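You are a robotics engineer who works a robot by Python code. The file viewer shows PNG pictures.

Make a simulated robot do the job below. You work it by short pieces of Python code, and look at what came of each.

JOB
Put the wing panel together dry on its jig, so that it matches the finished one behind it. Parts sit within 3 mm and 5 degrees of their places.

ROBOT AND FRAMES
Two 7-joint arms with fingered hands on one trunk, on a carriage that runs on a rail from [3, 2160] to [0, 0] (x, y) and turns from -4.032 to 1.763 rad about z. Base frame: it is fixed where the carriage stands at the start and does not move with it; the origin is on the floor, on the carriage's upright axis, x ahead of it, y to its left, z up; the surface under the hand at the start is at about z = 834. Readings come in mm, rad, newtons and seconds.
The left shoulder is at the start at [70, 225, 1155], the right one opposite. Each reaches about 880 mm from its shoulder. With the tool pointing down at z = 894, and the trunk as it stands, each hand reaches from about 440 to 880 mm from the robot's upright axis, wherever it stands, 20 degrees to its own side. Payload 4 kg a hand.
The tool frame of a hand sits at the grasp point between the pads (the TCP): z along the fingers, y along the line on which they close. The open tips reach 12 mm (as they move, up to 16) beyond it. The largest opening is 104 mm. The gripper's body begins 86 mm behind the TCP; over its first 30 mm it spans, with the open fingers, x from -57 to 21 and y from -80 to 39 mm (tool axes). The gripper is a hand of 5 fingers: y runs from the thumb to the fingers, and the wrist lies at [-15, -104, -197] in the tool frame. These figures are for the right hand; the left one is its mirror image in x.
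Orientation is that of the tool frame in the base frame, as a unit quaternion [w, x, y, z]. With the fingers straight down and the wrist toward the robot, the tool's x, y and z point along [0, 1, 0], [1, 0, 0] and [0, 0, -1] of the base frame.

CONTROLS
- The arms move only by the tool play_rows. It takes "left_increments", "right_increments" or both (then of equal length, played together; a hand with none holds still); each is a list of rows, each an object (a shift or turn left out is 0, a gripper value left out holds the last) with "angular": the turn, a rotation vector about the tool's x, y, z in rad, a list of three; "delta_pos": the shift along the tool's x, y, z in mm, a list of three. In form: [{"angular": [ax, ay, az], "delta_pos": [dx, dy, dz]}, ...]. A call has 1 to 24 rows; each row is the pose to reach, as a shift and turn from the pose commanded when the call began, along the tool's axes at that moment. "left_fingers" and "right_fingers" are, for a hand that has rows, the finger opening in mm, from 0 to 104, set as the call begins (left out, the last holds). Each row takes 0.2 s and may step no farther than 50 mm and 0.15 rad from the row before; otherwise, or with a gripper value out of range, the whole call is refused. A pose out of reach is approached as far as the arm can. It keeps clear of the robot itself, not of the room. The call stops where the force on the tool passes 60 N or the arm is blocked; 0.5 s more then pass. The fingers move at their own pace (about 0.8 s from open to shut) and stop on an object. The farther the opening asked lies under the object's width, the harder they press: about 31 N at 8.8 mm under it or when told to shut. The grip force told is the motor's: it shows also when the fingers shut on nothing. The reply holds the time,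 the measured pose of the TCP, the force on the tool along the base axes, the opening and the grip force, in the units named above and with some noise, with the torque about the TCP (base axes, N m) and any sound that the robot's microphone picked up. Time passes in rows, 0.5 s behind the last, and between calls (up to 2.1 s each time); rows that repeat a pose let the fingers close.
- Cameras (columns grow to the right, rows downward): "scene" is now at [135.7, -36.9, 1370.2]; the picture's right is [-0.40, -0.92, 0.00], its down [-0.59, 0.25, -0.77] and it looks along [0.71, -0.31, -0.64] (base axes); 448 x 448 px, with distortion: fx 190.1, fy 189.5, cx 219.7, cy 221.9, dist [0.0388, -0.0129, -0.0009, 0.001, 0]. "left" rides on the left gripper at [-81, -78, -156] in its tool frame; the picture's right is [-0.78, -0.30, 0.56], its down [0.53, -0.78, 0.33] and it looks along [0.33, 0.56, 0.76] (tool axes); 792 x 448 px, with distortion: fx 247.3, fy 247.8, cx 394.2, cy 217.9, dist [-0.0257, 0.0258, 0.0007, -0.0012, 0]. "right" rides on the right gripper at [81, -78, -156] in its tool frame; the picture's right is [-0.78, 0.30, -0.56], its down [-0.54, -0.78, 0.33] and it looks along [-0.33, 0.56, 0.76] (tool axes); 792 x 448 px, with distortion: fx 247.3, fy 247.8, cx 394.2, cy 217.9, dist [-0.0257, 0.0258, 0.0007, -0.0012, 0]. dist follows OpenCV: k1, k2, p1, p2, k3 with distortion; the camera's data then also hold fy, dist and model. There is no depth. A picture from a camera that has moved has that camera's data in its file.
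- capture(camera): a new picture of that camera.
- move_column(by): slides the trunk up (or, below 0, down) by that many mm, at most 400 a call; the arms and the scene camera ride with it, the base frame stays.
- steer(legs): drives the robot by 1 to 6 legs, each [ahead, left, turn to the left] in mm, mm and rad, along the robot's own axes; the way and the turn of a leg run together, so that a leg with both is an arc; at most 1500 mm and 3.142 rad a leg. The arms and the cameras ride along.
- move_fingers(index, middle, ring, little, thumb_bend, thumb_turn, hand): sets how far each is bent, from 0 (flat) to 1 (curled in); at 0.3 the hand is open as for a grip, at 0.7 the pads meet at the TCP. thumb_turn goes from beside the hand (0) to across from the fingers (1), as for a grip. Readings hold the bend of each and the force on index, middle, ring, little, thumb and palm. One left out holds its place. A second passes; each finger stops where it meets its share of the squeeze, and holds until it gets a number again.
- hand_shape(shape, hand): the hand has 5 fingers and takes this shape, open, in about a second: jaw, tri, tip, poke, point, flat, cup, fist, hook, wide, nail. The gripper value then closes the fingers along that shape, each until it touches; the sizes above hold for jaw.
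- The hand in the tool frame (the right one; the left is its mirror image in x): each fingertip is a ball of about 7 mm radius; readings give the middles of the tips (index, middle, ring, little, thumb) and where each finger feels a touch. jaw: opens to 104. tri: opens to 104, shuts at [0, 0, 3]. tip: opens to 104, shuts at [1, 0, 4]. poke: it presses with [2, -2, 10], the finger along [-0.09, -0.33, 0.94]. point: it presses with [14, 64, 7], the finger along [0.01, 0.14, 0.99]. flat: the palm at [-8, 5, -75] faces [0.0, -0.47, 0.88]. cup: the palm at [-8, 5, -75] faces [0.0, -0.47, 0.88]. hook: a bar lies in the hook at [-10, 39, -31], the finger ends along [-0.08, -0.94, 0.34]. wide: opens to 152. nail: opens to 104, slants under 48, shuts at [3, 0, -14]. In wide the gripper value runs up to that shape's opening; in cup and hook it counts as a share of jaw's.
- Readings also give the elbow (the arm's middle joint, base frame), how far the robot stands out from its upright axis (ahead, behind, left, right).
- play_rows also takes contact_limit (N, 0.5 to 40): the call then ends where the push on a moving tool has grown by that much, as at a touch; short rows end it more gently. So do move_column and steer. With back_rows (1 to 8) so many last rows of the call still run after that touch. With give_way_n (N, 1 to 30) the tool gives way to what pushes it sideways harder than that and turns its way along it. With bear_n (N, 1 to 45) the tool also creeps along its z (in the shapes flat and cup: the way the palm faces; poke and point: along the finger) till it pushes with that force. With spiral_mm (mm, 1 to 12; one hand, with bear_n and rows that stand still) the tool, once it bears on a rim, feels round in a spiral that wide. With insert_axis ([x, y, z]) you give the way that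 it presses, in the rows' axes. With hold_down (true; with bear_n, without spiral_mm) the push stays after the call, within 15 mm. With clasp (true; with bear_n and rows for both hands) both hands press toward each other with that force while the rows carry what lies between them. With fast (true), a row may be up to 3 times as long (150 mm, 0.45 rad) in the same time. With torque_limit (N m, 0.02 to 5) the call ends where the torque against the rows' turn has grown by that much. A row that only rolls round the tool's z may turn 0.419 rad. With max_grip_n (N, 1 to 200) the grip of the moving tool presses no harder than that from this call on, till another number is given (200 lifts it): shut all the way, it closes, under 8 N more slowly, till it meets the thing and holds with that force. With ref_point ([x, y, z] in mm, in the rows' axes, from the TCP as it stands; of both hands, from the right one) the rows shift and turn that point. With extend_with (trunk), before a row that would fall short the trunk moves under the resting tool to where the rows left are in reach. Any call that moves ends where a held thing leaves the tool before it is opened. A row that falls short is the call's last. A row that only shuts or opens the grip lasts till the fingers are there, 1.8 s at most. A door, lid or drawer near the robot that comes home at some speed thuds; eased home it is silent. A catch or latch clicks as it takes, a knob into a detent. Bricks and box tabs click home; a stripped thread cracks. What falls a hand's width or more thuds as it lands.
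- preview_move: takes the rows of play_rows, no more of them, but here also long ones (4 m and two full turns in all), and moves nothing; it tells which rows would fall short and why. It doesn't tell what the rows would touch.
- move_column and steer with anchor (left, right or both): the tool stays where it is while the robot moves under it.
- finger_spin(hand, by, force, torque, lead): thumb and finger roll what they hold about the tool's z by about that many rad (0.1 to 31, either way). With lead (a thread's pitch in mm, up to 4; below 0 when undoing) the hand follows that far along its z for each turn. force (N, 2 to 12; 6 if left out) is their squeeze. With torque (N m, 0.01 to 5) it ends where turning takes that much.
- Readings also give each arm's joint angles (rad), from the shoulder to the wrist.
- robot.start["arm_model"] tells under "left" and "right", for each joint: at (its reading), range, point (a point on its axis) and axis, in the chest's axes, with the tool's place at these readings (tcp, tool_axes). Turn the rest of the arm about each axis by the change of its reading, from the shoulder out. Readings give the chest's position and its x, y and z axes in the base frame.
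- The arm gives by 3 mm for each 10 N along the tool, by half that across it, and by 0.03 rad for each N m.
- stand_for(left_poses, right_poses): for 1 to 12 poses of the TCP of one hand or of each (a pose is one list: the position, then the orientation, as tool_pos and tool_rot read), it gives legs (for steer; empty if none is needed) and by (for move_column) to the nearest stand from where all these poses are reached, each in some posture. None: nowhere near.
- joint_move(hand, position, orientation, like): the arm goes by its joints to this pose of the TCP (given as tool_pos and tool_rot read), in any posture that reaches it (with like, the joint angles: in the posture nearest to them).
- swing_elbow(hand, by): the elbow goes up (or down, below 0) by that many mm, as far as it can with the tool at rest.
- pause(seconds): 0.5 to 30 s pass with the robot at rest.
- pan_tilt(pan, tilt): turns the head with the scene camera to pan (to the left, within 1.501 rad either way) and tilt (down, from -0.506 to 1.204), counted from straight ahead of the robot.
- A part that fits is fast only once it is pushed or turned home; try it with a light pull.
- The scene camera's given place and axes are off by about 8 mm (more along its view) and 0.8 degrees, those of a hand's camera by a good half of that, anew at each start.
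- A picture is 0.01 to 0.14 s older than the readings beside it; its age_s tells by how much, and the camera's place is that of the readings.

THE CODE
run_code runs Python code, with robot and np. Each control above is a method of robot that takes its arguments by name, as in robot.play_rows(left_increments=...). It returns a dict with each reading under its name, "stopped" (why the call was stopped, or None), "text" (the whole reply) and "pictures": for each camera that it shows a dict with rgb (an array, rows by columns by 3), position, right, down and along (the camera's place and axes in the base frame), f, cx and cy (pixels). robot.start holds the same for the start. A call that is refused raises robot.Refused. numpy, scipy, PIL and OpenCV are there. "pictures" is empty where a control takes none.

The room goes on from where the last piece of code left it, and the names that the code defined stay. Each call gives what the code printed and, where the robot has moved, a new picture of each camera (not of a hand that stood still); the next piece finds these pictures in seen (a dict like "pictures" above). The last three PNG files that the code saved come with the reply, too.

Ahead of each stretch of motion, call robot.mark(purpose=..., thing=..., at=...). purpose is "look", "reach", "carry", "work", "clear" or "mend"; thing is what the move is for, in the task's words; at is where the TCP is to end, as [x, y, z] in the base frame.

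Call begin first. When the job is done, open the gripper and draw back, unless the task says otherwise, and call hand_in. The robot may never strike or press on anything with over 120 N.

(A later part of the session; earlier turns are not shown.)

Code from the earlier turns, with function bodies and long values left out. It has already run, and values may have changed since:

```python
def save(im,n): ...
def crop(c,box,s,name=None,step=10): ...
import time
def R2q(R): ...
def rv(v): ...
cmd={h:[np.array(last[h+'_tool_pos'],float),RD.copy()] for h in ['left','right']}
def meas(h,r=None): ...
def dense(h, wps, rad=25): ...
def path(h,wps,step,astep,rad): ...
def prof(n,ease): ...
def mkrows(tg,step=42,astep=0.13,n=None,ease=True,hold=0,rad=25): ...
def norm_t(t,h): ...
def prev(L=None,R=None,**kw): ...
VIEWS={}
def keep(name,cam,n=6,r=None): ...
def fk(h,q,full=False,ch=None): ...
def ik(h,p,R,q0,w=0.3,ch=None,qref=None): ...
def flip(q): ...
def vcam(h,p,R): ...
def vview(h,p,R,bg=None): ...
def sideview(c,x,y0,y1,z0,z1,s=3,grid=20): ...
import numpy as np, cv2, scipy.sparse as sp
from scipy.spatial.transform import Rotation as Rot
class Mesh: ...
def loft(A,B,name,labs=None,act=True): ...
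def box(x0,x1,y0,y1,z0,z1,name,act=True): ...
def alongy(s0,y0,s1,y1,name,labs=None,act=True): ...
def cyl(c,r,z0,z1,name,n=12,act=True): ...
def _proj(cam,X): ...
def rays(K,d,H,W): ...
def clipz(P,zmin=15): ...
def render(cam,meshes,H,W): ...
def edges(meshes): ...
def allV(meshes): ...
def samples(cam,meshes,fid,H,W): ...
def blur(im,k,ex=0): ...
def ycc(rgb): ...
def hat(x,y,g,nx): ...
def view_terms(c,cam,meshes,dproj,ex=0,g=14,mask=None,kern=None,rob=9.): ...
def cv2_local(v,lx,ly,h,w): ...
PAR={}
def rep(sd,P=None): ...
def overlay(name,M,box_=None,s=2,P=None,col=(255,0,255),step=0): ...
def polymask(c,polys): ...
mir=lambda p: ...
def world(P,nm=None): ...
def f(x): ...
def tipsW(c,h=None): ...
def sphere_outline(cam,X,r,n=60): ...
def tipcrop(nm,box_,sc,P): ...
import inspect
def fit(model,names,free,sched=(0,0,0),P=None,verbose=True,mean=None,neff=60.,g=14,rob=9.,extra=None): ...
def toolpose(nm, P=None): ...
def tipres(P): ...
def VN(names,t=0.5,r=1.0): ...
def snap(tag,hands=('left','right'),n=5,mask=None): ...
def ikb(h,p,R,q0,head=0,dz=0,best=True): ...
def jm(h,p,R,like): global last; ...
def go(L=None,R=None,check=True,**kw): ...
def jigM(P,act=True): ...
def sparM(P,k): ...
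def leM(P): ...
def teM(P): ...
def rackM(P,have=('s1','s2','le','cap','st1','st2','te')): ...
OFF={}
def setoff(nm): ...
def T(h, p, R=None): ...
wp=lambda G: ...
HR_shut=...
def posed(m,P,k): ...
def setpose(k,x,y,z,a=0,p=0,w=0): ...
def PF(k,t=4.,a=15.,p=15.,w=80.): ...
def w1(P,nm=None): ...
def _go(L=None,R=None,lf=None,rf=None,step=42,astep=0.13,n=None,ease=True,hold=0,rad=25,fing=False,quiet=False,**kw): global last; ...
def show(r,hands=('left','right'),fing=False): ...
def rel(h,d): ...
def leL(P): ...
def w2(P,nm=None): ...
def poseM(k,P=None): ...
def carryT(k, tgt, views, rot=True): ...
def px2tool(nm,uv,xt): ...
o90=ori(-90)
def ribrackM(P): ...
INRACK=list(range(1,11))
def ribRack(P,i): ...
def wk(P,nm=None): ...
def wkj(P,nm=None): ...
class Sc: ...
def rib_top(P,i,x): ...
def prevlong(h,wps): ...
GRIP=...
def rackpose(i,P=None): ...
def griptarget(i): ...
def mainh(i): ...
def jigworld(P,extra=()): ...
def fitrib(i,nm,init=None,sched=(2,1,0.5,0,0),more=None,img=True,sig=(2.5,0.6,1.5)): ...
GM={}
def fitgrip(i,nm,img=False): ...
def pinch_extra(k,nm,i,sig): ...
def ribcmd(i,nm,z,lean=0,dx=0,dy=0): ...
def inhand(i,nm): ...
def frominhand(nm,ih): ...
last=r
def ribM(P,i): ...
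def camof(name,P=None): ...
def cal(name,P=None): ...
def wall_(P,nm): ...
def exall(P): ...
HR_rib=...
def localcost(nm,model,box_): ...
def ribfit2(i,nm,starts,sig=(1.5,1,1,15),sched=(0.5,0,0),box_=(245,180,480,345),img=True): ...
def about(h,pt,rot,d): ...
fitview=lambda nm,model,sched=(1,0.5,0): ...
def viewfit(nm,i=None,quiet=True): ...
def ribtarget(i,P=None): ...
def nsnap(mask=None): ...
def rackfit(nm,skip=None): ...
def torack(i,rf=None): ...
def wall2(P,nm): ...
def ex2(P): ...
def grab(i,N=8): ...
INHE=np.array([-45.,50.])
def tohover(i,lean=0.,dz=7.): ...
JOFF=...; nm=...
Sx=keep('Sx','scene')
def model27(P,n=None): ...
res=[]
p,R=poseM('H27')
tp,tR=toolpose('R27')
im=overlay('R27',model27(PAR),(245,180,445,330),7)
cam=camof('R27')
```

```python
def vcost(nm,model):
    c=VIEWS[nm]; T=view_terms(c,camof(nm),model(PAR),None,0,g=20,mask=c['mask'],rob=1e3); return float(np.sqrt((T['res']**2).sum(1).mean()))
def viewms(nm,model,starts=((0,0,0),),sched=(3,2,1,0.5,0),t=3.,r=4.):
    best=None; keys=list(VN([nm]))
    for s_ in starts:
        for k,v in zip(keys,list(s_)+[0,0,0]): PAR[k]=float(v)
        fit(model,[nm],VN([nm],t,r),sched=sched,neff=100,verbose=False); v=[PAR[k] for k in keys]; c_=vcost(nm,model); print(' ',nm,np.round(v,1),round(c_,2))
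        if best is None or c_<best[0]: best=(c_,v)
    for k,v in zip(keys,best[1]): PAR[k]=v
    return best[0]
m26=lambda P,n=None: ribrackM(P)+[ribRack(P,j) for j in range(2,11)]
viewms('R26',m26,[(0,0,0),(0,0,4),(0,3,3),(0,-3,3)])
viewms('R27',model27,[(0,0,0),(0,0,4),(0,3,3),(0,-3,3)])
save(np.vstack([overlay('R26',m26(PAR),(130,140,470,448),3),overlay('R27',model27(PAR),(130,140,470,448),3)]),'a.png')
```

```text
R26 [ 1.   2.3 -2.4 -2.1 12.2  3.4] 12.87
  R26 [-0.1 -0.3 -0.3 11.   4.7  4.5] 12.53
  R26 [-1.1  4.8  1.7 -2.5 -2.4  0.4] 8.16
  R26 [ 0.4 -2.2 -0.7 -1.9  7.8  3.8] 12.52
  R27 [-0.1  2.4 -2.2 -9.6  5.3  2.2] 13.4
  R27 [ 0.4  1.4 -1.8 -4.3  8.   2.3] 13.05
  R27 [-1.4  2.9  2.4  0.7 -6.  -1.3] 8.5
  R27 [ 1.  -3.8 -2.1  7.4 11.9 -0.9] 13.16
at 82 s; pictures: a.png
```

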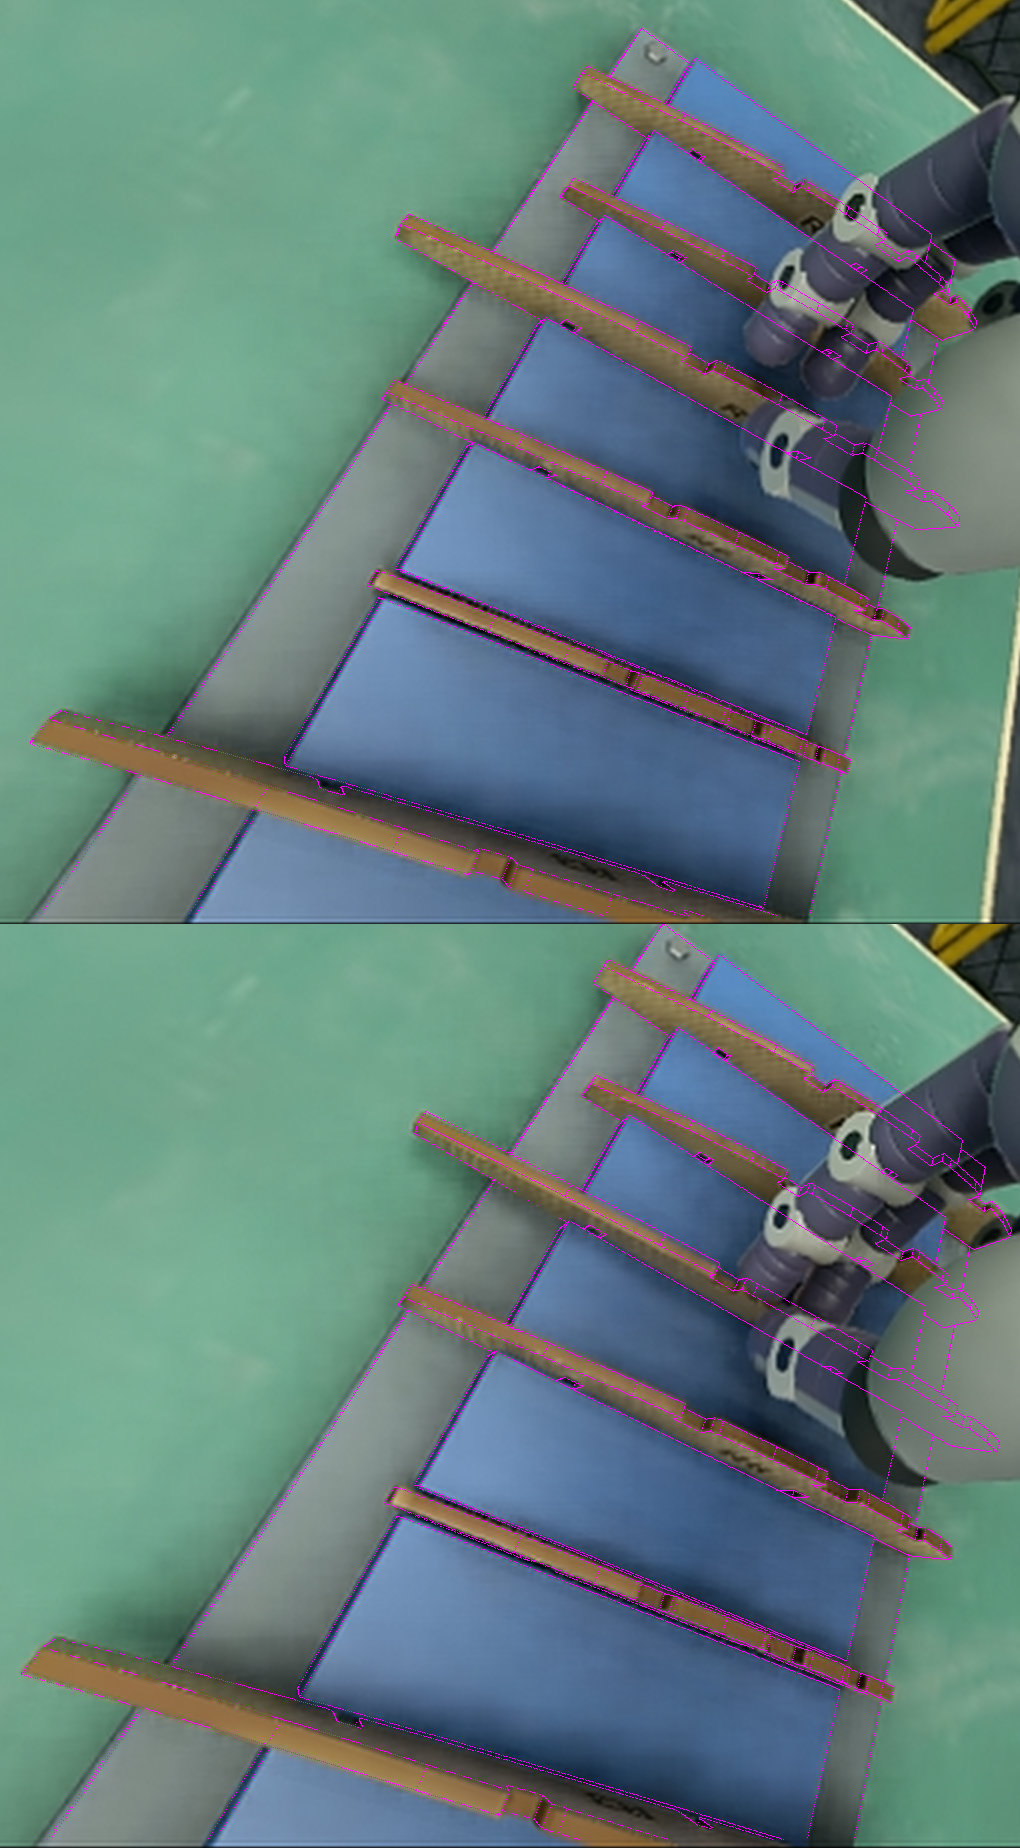

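```python
src2=open('fitlib.py').read()
src2=src2.replace("def view_terms(c,cam,meshes,dproj,ex=0,g=14,mask=None,kern=None,rob=9.):","""def material(l):
    if l=='bg': return 'bg'
    if l.startswith(('sp','str')) or (l[0]=='r' and l[1].isdigit()): return 'wood'
    if l.startswith(('kb','hold','w1','w-1','b1','b-1','s1','s-1','sv')): return 'blue'
    if l.startswith(('pl','kp','rail')): return 'grey'
    if l.startswith(('le','te')): return 'cream'
    return l[:2]
def view_terms(c,cam,meshes,dproj,ex=0,g=14,mask=None,kern=None,rob=9.):
    merge=ex<0; ex=abs(ex)
    if merge: g=150;rob=100.""")
src2=src2.replace("    ul={l:i for","    if merge: labs=[material(l) for l in labs]\n    ul={l:i for")
src2=src2.replace("I=ycc(c['rgb']);","I=ycc(c['rgb'])*(np.float32([0.15,2,2]) if merge else np.float32(1));")
exec(src2)
_src=inspect.getsource(fit) if False else None
_fit=fit
class NegEx(float):
    def __radd__(s,o): return o+abs(float(s))
def fit(model,names,free,sched=(0,0,0),**kw): return _fit(model,names,free,sched=[NegEx(e) if e<0 else e for e in sched],**kw)
t0=time.time()
viewms('R26',m26,[(0,0,0),(0,-3,-3)],sched=(-3,-2,-1,-1,0.5,0)); print(time.time()-t0)
setpose('H17',441.9,-494.5,832.2,-2,-100,0)
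def wall3(P,nm):
    n=int(nm[1:]); M=ribrackM(P)
    if n<=16: return M+[ribRack(P,i) for i in range(1,11)]
    if n==17: return M+[ribRack(P,i) for i in range(2,11)]
    if n==26: return M+[ribRack(P,i) for i in range(2,11)]
    if n==27: return M+[ribRack(P,i) for i in range(3,11)]
wall3.perview=True
for nm in ['R17','R27']:
    m=polymask(VIEWS[nm],[HR_shut]); cv2.line(m,(255,203),(470,330),0,30); VIEWS[nm]['mask']=m
for k in PAR:
    if k[0]=='q': PAR[k]=0.
VS=['R0','R14','R15','R16','R17','R26','R27']
F=VN(VS[1:],0.8,1.5); F.update(dict(kz=5,kx=2.,ky0=3,kp=.7,kyaw=2,kh=1,kg=.3,un=2,ut=3,u1=1,u2=1,d0=2.,d1=2.,ks=.02,kbx0=2,kbx1=2,kx0=2,kx1=2,ke1=2,ke0=2))
F.update({'H%d'%j:1. for j in range(10)})
sd=fit(wall3,VS,F,sched=(0.5,0.5,0.5,0,0,0),neff=100,verbose=2); rep(sd)
```

```text
R26 [-1.2  4.7  1.6 -2.1 -2.8  0.2] 8.16
  R26 [  1.    2.4  -9.8 -18.6  16.7  12.9] 12.71
13.414823770523071
0 [('R0', 5792, 7.0), ('R14', 34520, 6.0), ('R15', 34080, 6.0), ('R16', 25349, 6.1), ('R17', 24706, 6.0), ('R26', 21578, 6.2), ('R27', 19917, 6.0)] max step R17.ry 0.39
0 [('R0', 5773, 7.0), ('R14', 34453, 6.1), ('R15', 34039, 6.0), ('R16', 25297, 6.1), ('R17', 24648, 5.9), ('R26', 21529, 6.2), ('R27', 19894, 6.0)] max step R27.rx 0.53
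0 [('R0', 5779, 7.0), ('R14', 34437, 6.1), ('R15', 34025, 6.0), ('R16', 25285, 6.1), ('R17', 24632, 5.9), ('R26', 21543, 6.2), ('R27', 19878, 6.0)] max step R26.rx 0.24
R14.tx -0.31(0.36), R14.ty 0.58(0.27), R14.tz -0.98(0.34), R14.rx -0.32(0.70), R14.ry 0.95(1.16), R14.rz 2.44(0.65), R15.tx 0.85(0.36), R15.ty 0.21(0.27), R15.tz 1.76(0.34), R15.rx -0.83(0.72), R15.ry -0.46(1.16), R15.rz -1.08(0.65), R16.tx 0.15(0.33), R16.ty 0.23(0.23), R16.tz -0.77(0.33), R16.rx -0.50(0.70), R16.ry -0.34(1.18), R16.rz -1.11(0.64), R17.tx 1.14(0.31), R17.ty 0.31(0.21), R17.tz 0.35(0.32), R17.rx 0.06(0.62), R17.ry -1.27(1.14), R17.rz -0.00(0.62), R26.tx 0.09(0.33), R26.ty 1.57(0.39), R26.tz -0.39(0.32), R26.rx 0.71(1.04), R26.ry -0.64(1.21), R26.rz -0.23(0.65), R27.tx 0.23(0.32), R27.ty 0.50(0.38), R27.tz -0.66(0.32), R27.rx 0.42(1.02), R27.ry -1.03(1.20), R27.rz -0.46(0.65), kz 826.17(0.42), kx 441.42(0.20), ky0 -427.38(0.18), kp 34.05(0.05), kyaw -2.03(0.55), kh 7.65(0.12), kg 5.69(0.04), un -46.08(0.27), ut 106.32(0.21), u1 -27.34(0.21), u2 40.46(0.13), d0 65.93(0.21), d1 56.83(1.07), ks 0.87(0.00), kbx0 415.09(0.18), kbx1 523.76(0.24), kx0 395.71(0.19), kx1 543.19(0.26), ke1 35.29(0.72), ke0 33.50(0.14), H0 16.93(0.37), H1 20.26(0.35), H2 25.32(0.31), H3 26.40(0.25), H4 26.68(0.24), H5 26.30(0.22), H6 24.70(0.17), H7 21.41(0.14), H8 16.97(0.15), H9 8.54(0.18)
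at 82 s; pictures: none, as the robot has not moved
```

```python
jw=lambda P,n=None: jigworld(P)
ONJIG=[]
VIEWS['R28']['mask']=polymask(VIEWS['R28'],[HR_shut]); full=VIEWS['R28']['mask'].copy(); cv2.line(VIEWS['R28']['mask'],(205,278),(432,384),0,26)
viewms('R28',jw,[(0,0,0),(2,0,0)],sched=(-3,-2,-1,0.5,0)); VIEWS['R28']['mask']=full
ONJIG=[1]
for lean in (0,60):
    setpose('B1',441,154.3,832.7,-5,lean,0)
    sd=fit(jw,['R28','R25'],PF('B1',3,20,60,20),sched=(-2,-1,1,0.5,0,0),neff=100,verbose=False); rep(sd); print(vcost('R28',jw),vcost('R25',jw))
M=jw(PAR)
save(np.vstack([overlay('R28',M,(190,250,450,410),5.5),overlay('R25',M,(220,180,480,345),5.5)]),'a.png')
```

```text
R28 [ 2.5  0.9  0.5 -0.8 -1.4  0.1] 12.07
  R28 [ 2.3  0.9  0.8 -0.2 -2.7  0.1] 10.96
B1_x 440.37(0.11), B1_y 154.46(0.17), B1_z 832.59(0.27), B1_a -11.28(1.43), B1_p 72.48(5.00), B1_w 0.89(3.32)
10.57225816859079 11.074421503653214
B1_x 440.36(0.11), B1_y 154.46(0.17), B1_z 832.55(0.27), B1_a -10.91(1.44), B1_p 72.67(5.14), B1_w -0.50(3.33)
10.570484547722625 11.080407106296388
at 82 s; pictures: a.png
```

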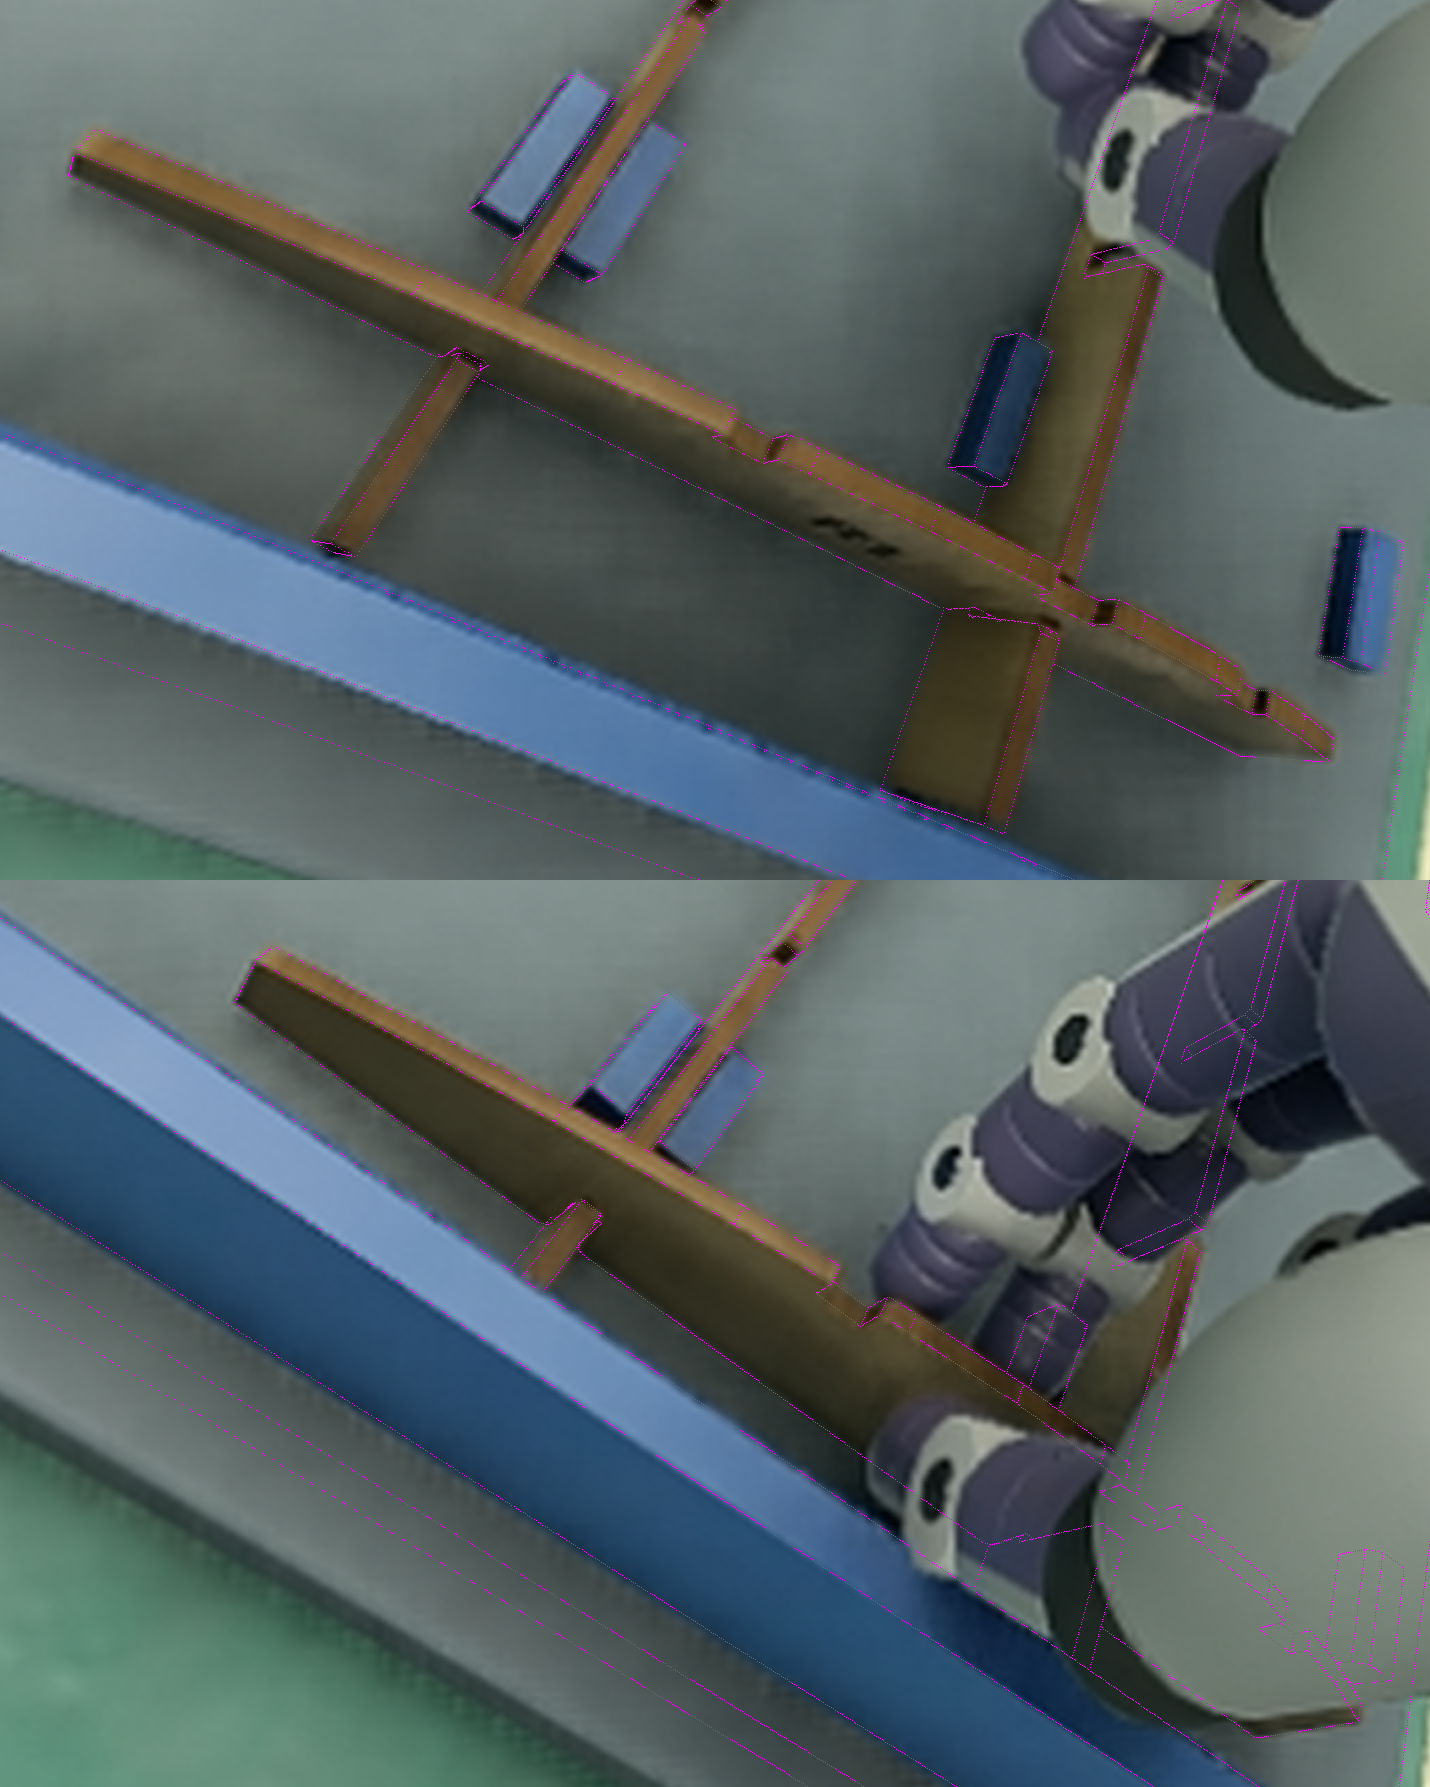

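```python
GRIP.update({2:(28,22.5),3:(27,21.5),4:(26,20.5),5:(25,19.7),6:(24,19.),7:(22.5,18.4),8:(21.5,17.9),9:(20.5,17.5),10:(19.5,17.2)})
INRACK=list(range(2,11))
def relabel(nm):
    h=VIEWS[nm]['cam']; off=toolpose(nm)[0]-VIEWS[nm]['cmd'][0]; cmd[h][0]=cmd[h][0]+off
relabel('R28'); ROFF=np.array([2.,-0.9,-1.]); JOFF=np.zeros(3)
def rackfit(nm,skip=None,img=None):
    c=VIEWS[nm]; full=c['mask']
    if skip: m=full.copy(); cv2.line(m,(255,200),(470,330),0,32); c['mask']=m
    model=lambda P,n=None: ribrackM(P)+[ribRack(P,j) for j in INRACK if j!=skip]
    sd=fit(model,[nm],VN([nm],2,3.),sched=(-2.5,-1.5,-1,0.5,0),neff=100,verbose=False); cost=vcost(nm,model); c['mask']=full
    setoff(nm); print(nm,'corr',np.round([PAR[k] for k in sd],1),'cost',round(cost,1),'tcp',toolpose(nm)[0].round(1),'off',OFF['right'][0].round(1))
    if img: save(overlay(nm,ribrackM(PAR)+[ribRack(PAR,j) for j in INRACK],(200,130,470,400),3.2),img)
    return cost
def torack(i,rf=None,purpose='reach',up=24):
    p=cmd['right'][0]; g=griptarget(i)-ROFF; zt=893.
    robot.mark(purpose=purpose,thing='rib R%d'%i,at=g.tolist())
    w=[(np.r_[p[:2],p[2]+up],None),(np.r_[p[0],p[1]-12,zt+6],None)] if up else []
    r=go(R=w+[(np.r_[g[0],g[1]+35,zt+2],o90),(g+[0,0,25],o90)],step=45,rad=18,rf=rf)
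    nm=nsnap(); rackfit(nm,img='a.png'); print('grip target',griptarget(i).round(1)); return nm
nm=torack(2,rf=8,purpose='mend',up=0)
```

```text
t 86.2 stopped: None
  right [ 469.8 -664.4  878.1] err [ 2.6  0.9 -0.1] F [1.0, 1.0, 0.5] T [0.0, 0.03, 0.0] gap 8.6 grip 0.0
R29 cam-tcp [ 470.7 -665.9  877.3] -cmd [ 3.4 -0.5 -0.8] rot [ 0.6 -0.   5.7] -read [ 0.9 -1.5 -0.8]
R29 corr [-0.6  0.3  0.1 -1.3 -1.8 -2. ] cost 8.2 tcp [ 470.2 -665.6  877.4] off [ 3.  -0.3 -0.8]
grip target [ 469.2 -666.2  852.2]
at 86 s; pictures: scene, right, a.png
```

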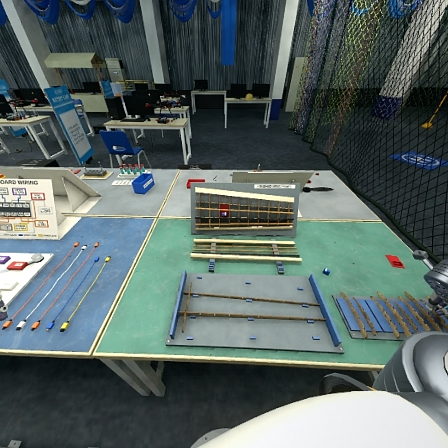

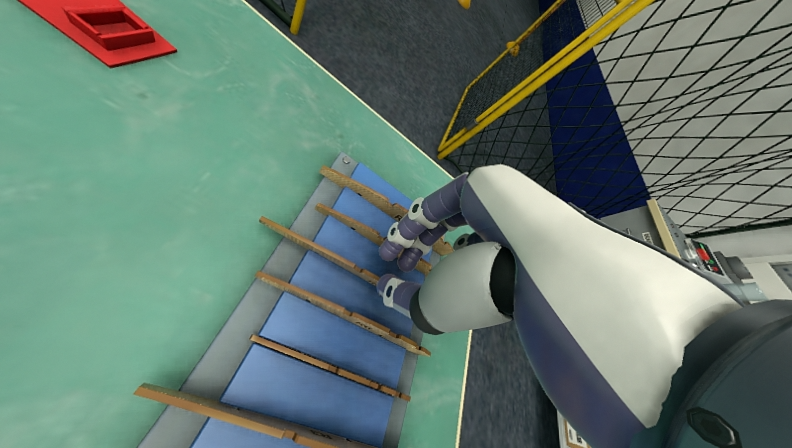

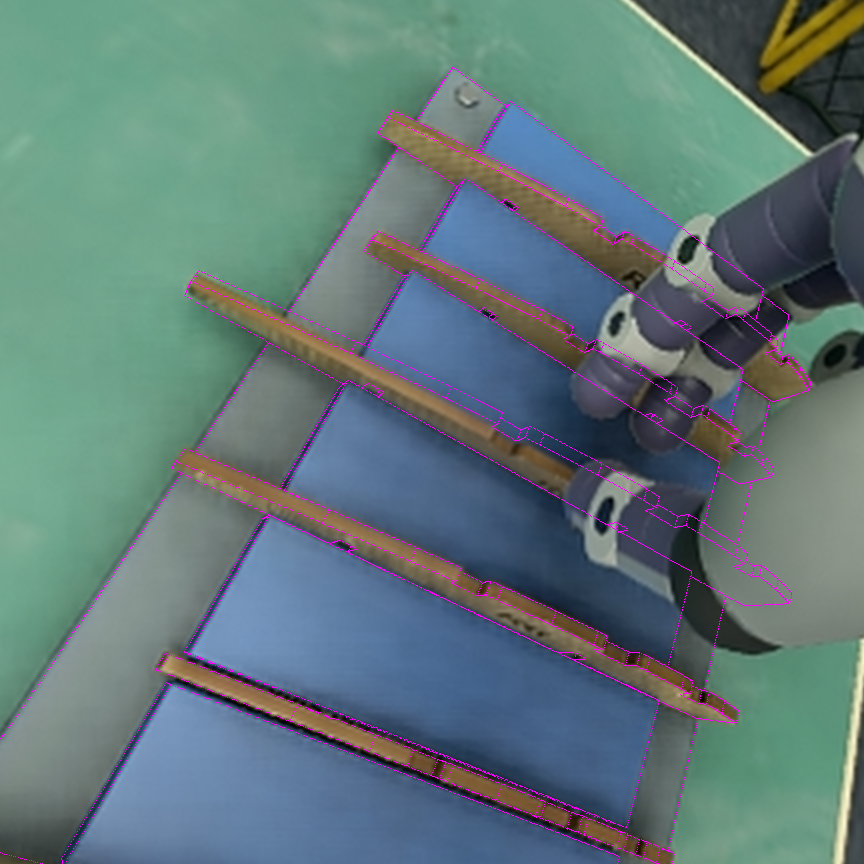

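```python
mk=lambda P,n=None: ribrackM(P)+[ribRack(P,j) for j in INRACK]
PAR['q2p']=-200.;PAR['q2y']=-0.5
sd=fit(mk,['R29'],dict(q2p=100,q2y=1.,q2x=1.),sched=(-1.5,-1,0.5,0),neff=100,verbose=False);rep(sd)
ytop=rackpose(2)[1]-np.sin(PAR['q2p']*1e-3)*28; print(ytop)
PAR['q2p']=0.;PAR['q2y']=0.
g=griptarget(2); o=OFF['right'][0]
robot.mark(purpose='reach',thing='rib R2',at=g.tolist())
r=go(R=[(np.r_[g[0],ytop-0.6,873]-o,o90),(np.r_[g[0],ytop-0.6,855.5]-o,o90),(g-o,o90)],step=5,contact_limit=4,rad=2)
def closerib(i,N=8):
    r=go(R=rel('right',[0,0,0]),rf=0,n=1,max_grip_n=N,fing=True)
    nm=nsnap(); rackfit(nm,skip=i,img='a.png'); tp,tR=toolpose(nm); g=tp+tR@np.array([0,-0.7,3.4])-rackpose(i)
    GM[i]=(np.array([g[0],0,g[2]]),np.array([0,0,Rot.from_matrix((tR@o90.T).T).as_euler('ZXY')[2]*1e3])); print('grip at',g.round(1),GM[i][1].round(1)); return nm
if not r['stopped']: nm=closerib(2)
```

```text
q2p -210.73(10.01), q2y -1.39(0.22), q2x -0.15(0.29)
-661.1985519102694
t 88.4 stopped: None
  right [ 468.8 -665.5  852.9] err [ 2.7  0.5 -0. ] F [0.8, -0.5, 0.9] T [0.01, -0.01, -0.06] gap 8.6 grip 0.1
t 89.8 stopped: None
  right [ 468.5 -666.   853. ] err [ 2.4 -0.   0.1] F [-0.07, -0.57, 0.33] T [-0.01, -0.01, 0.02] gap 0.1 grip 8.4
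    ff [5.0, 3.2, 0.0, 0.0, 7.2, 0.0] tips [[9.2, 5.8, 6.1], [-8.0, 7.0, 3.6], [0.3, -8.9, 2.3]]
   right_touch : [[10.1, 1.8, 4.5], [-7.5, 0.2, 4.7], None, None, [0.2, -2.1, 1.9]]
R30 cam-tcp [ 468.4 -665.2  852.4] -cmd [ 2.2  0.8 -0.5] rot [-3.6 -1.7  2.4] -read [-0.1  0.8 -0.6]
R30 corr [ 0.   0.  -0.3 -0.6 -0.6 -0. ] cost 7.3 tcp [ 468.5 -665.2  852.2] off [ 2.3  0.7 -0.8]
grip at [27.4  1.1 22.6] [0.  0.  2.2]
at 90 s; pictures: scene, right, a.png
```

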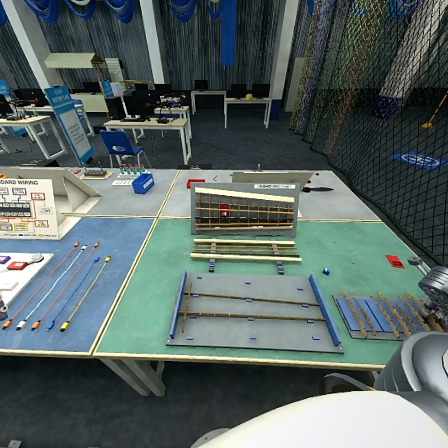

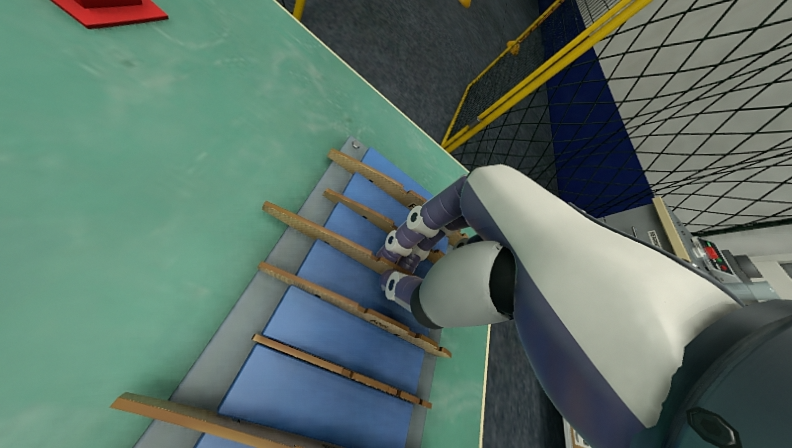

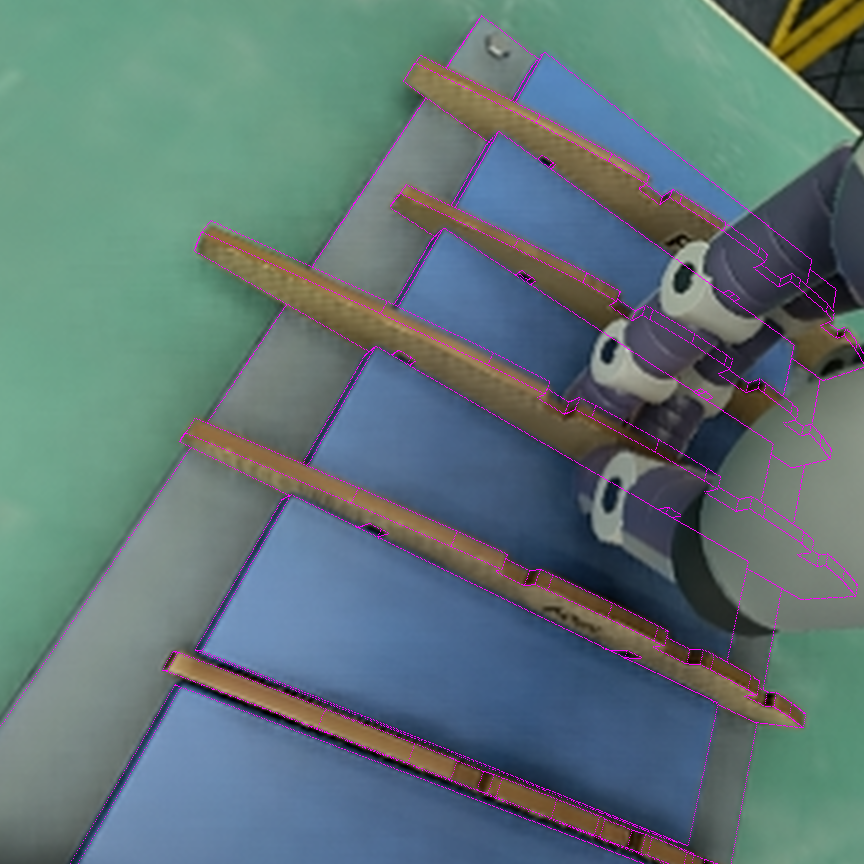

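```python
def ribtarget(i,P=None):
    P=P or PAR; s=(5.5-i)*P['pit']
    p1,R1_=poseM('S1');p2,R2_=poseM('S2')
    a=p1+R1_@[0,s,7]; b=p2+R2_@[0,s/np.cos(0.0576),7]
    yaw=np.arctan2(b[1]-a[1],b[0]-a[0]); x=(a[0]+b[0]-(P['d0']+P['d1']*1e-3*s))/2
    return np.array([x,a[1],(P['S1_z']+P['S2_z'])/2]),yaw*1e3
def viewfit(nm):
    c=VIEWS[nm]; full=c['mask']; m=full.copy(); cv2.line(m,(255,198),(470,330),0,38); c['mask']=m
    sd=fit(jw,[nm],VN([nm],2,3.),sched=(-2.5,-1.5,-1,0.5,0),neff=100,verbose=False); cost=vcost(nm,jw); c['mask']=full; setoff(nm)
    print(nm,'corr',np.round([PAR[k] for k in sd],1),'cost',round(cost,1),'tcp',toolpose(nm)[0].round(1),'off',OFF['right'][0].round(1)); return cost
def ribfit2(i,nm,starts,sig=(1.5,1,1,15),sched=(-1.5,-1,0.5,0,0),box_=(245,180,480,345),img=True):
    k='B%d'%i; best=None; model=lambda P,n=None: jigworld(P,[i] if i not in ONJIG else [])
    def lmodel(P,n=None):
        M=jigM(P,False)+posed(sparM(P,1),P,'S1')+posed(sparM(P,2),P,'S2')
        for j in ONJIG:
            if abs(j-i)==1: M+=posed(ribM(P,j),P,'B%d'%j)
        for m in M: m.act=False
        return M+posed(ribM(P,i),P,k)
    for s_ in starts:
        setpose(k,*s_); F={k+'_x':5,k+'_y':5,k+'_z':5,k+'_a':80,k+'_p':100,k+'_w':60}
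        ex=pinch_extra(k,nm,i,sig) if sig else None
        sd=fit(lmodel,[nm],F,sched=sched,neff=100,verbose=False,extra=ex,g=20)
        cost=localcost(nm,model,box_); v=[PAR[k+'_'+a] for a in 'xyzapw']; print(' ',np.round(v,1),round(cost))
        if best is None or cost<best[0]: best=(cost,v,sd)
    setpose(k,*best[1]); p,R=poseM(k); s=(5.5-i)*50; d=PAR['d0']+PAR['d1']*1e-3*s
    p1,R1_=poseM('S1');p2,R2_=poseM('S2'); tp,tR=toolpose(nm)
    print('pinch',(R.T@(tp+tR@np.array([0,-0.7,3.4])-p)).round(1),'in hand',(Rot.from_matrix((tR@o90.T).T@R).as_euler('ZXY')*1e3).round(0),'main err',(p+R@[0,0,8]-(p1+R1_@[0,s,8])).round(2),'rear err',(p+R@[d,0,8]-(p2+R2_@[0,s/np.cos(.0576),8])).round(2))
    if img: save(overlay(nm,model(PAR),box_,4),'a.png')
def tohover(i,lean=0.,dz=8.):
    tg,yw=ribtarget(i); g=GM[i][0]; Rr=rv([0,0,yw*1e-3])@rv([lean*1e-3,0,0])
    Rh=Rr@(rv([0,0,INHE[0]*1e-3])@rv([INHE[1]*1e-3,0,0])).T@o90
    tcp=tg+[0,0,max(mainh(i),14)+dz]+Rr@g-Rh@np.array([0,-0.7,3.4]); hov=tcp-JOFF
    robot.mark(purpose='carry',thing='rib R%d'%i,at=hov.tolist())
    p=cmd['right'][0]; zt=833+47+g[2]+3.4-JOFF[2]
    r=go(R=[rel('right',[0,0,22]),(np.r_[p[0],p[1]+20,zt+2],None),(np.r_[hov[0],hov[1]-15,zt],Rh),(hov,Rh)],step=45,rad=18,fing=True)
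    nm=nsnap(HR_rib); viewfit(nm)
    tp,tR=toolpose(nm); starts=[]
    for da in (0,-50,50):
        Rr=tR@o90.T@rv([0,0,(INHE[0]+da)*1e-3])@rv([INHE[1]*1e-3,0,0]); starts.append(list(tp+tR@np.array([0,-0.7,3.4])-Rr@(g+[0,-0.3,0]))+list(Rot.from_matrix(Rr).as_euler('ZXY')*1e3))
    ribfit2(i,nm,starts,sig=(1.,0.8,0.8,6)); return nm
INRACK.remove(2); INHE=np.array([0.,40.]); nm=tohover(2)
```

```text
t 94.4 stopped: None
  right [467.7 104.9 891.5] err [-0.7  1.3 -0.5] F [0.1, -0.3, -0.1] T [-0.03, -0.01, 0.02] gap 0.1 grip 8.0
    ff [4.0, 3.5, 0.0, 0.0, 7.6, 0.1] tips [[9.1, 4.6, 4.1], [-8.0, 7.0, 3.6], [0.3, -8.9, 2.3]]
   right_touch : [[8.1, -0.3, 3.6], [-7.4, 0.8, 2.8], None, None, [-0.4, -1.8, 3.2]]
R31 cam-tcp [469.2 104.6 893.1] -cmd [0.8 1.  1.1] rot [ 2.4  0.5 -0. ] -read [ 1.5 -0.3  1.6]
R31 corr [-0.4 -0.6 -0.4 -1.  -1.3 -0.5] cost 10.3 tcp [468.9 103.9 892.6] off [0.6 0.3 0.6]
  [441.2 105.4 866.6  27.3  84.5   3.6] 374
  [441.5 106.4 866.2 -14.9  33.2   1.5] 515
  [441.2 105.4 866.6  27.9  85.2   3.5] 374
pinch [27.6  0.2 22.7] in hand [ 33. 123.   3.] main err [ 0.37  0.42 34.05] rear err [ 0.25  2.93 33.59]
at 94 s; pictures: scene, right, a.png
```

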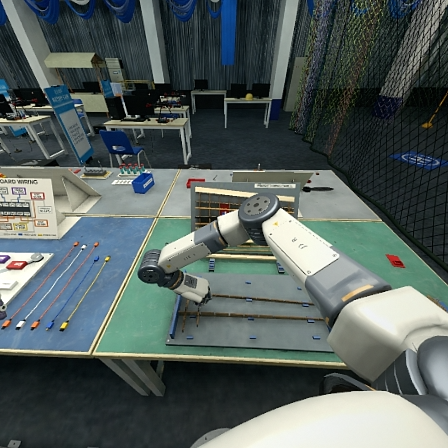

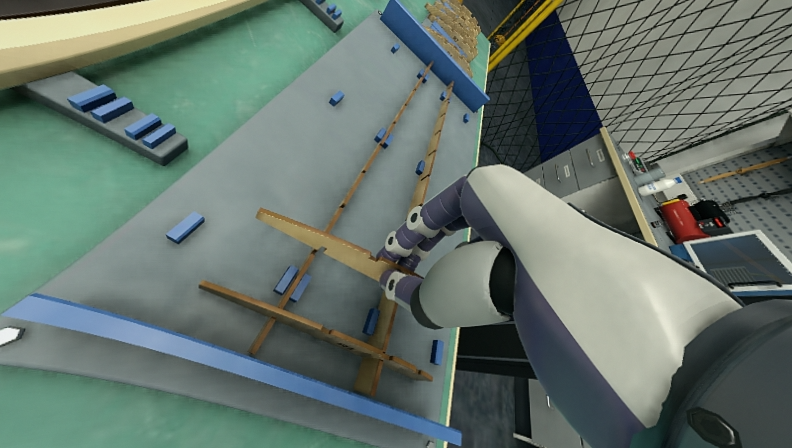

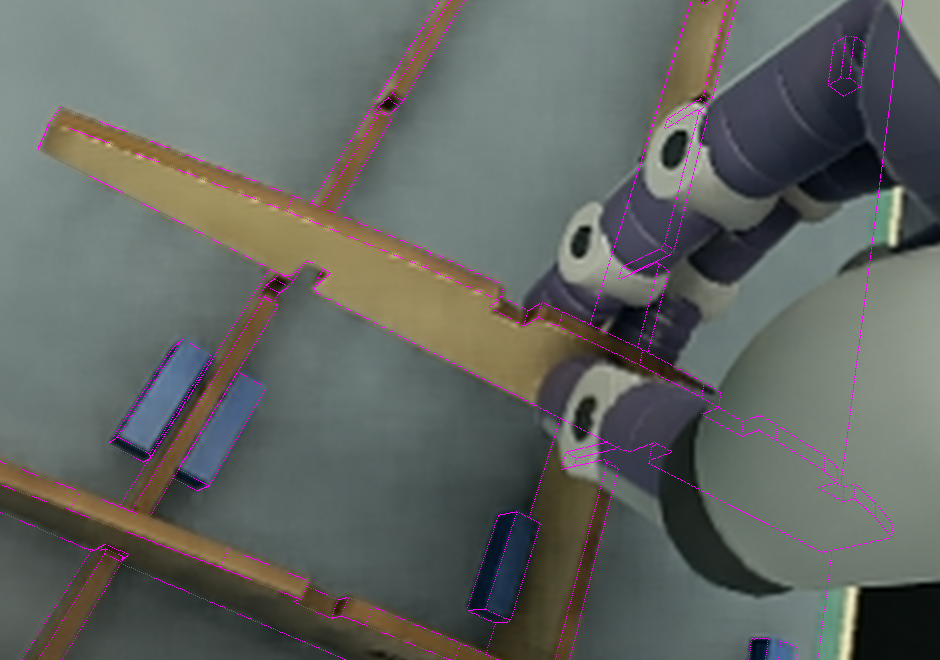

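```python
def insert(i,nm,zend=-0.6,lim=5,lean=0.):
    ih=inhand(i,nm); z0=PAR['B%d_z'%i]-ribtarget(i)[0][2]
    t1=ribcmd(i,nm,max(z0-3,min(z0,max(mainh(i),14)+3)),lean);t2=ribcmd(i,nm,zend,lean)
    robot.mark(purpose='carry',thing='rib R%d'%i,at=t2[0].tolist())
    r=go(R=[t1,t2],step=4,astep=0.04,contact_limit=lim,rad=1,hold=2,fing=True)
    nm2=nsnap(HR_rib); viewfit(nm2); s0=np.array(frominhand(nm2,ih)); tg,yw=ribtarget(i)
    ribfit2(i,nm2,[s0,np.r_[tg[:2],s0[2],yw,20,0]],sig=(1.5,1,1.5,20)); return nm2
nm=insert(2,nm)
```

```text
t 97.7 stopped: stopped in row 14 (right hand): the force on the tool changed by as much as
  right [466.7 105.7 862.1] err [-1.3  1.9 -0. ] F [-1.1, -1.3, 0.8] T [0.01, 0.0, -0.01] gap 0.1 grip 8.0
    ff [4.1, 3.9, 0.0, 0.1, 7.5, 0.1] tips [[9.5, 4.0, 4.9], [-8.0, 7.0, 3.6], [0.2, -7.3, 2.9]]
   right_touch : [[8.8, -0.1, 5.2], [-9.2, 0.9, 2.6], None, None, [-0.3, -3.4, 3.7]]
R32 cam-tcp [468.4 104.7 862. ] -cmd [ 0.4  0.9 -0.1] rot [6.1 2.1 1.9] -read [ 1.7 -1.  -0.1]
R32 corr [-0.   0.5 -0.4 -1.4 -0.8  1.2] cost 11.6 tcp [468.6 104.9 861.7] off [ 0.6  1.1 -0.5]
  [441.8 105.2 835.9 -11.1 -33.  -18.5] 888
  [441.9 105.3 835.8 -12.4 -30.7 -18. ] 888
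pinch [27.1 -0.4 21.9] in hand [ 23.  89. -16.] main err [0.81 1.21 3.25] rear err [0.71 0.72 4.43]
at 98 s; pictures: scene, right, a.png
```

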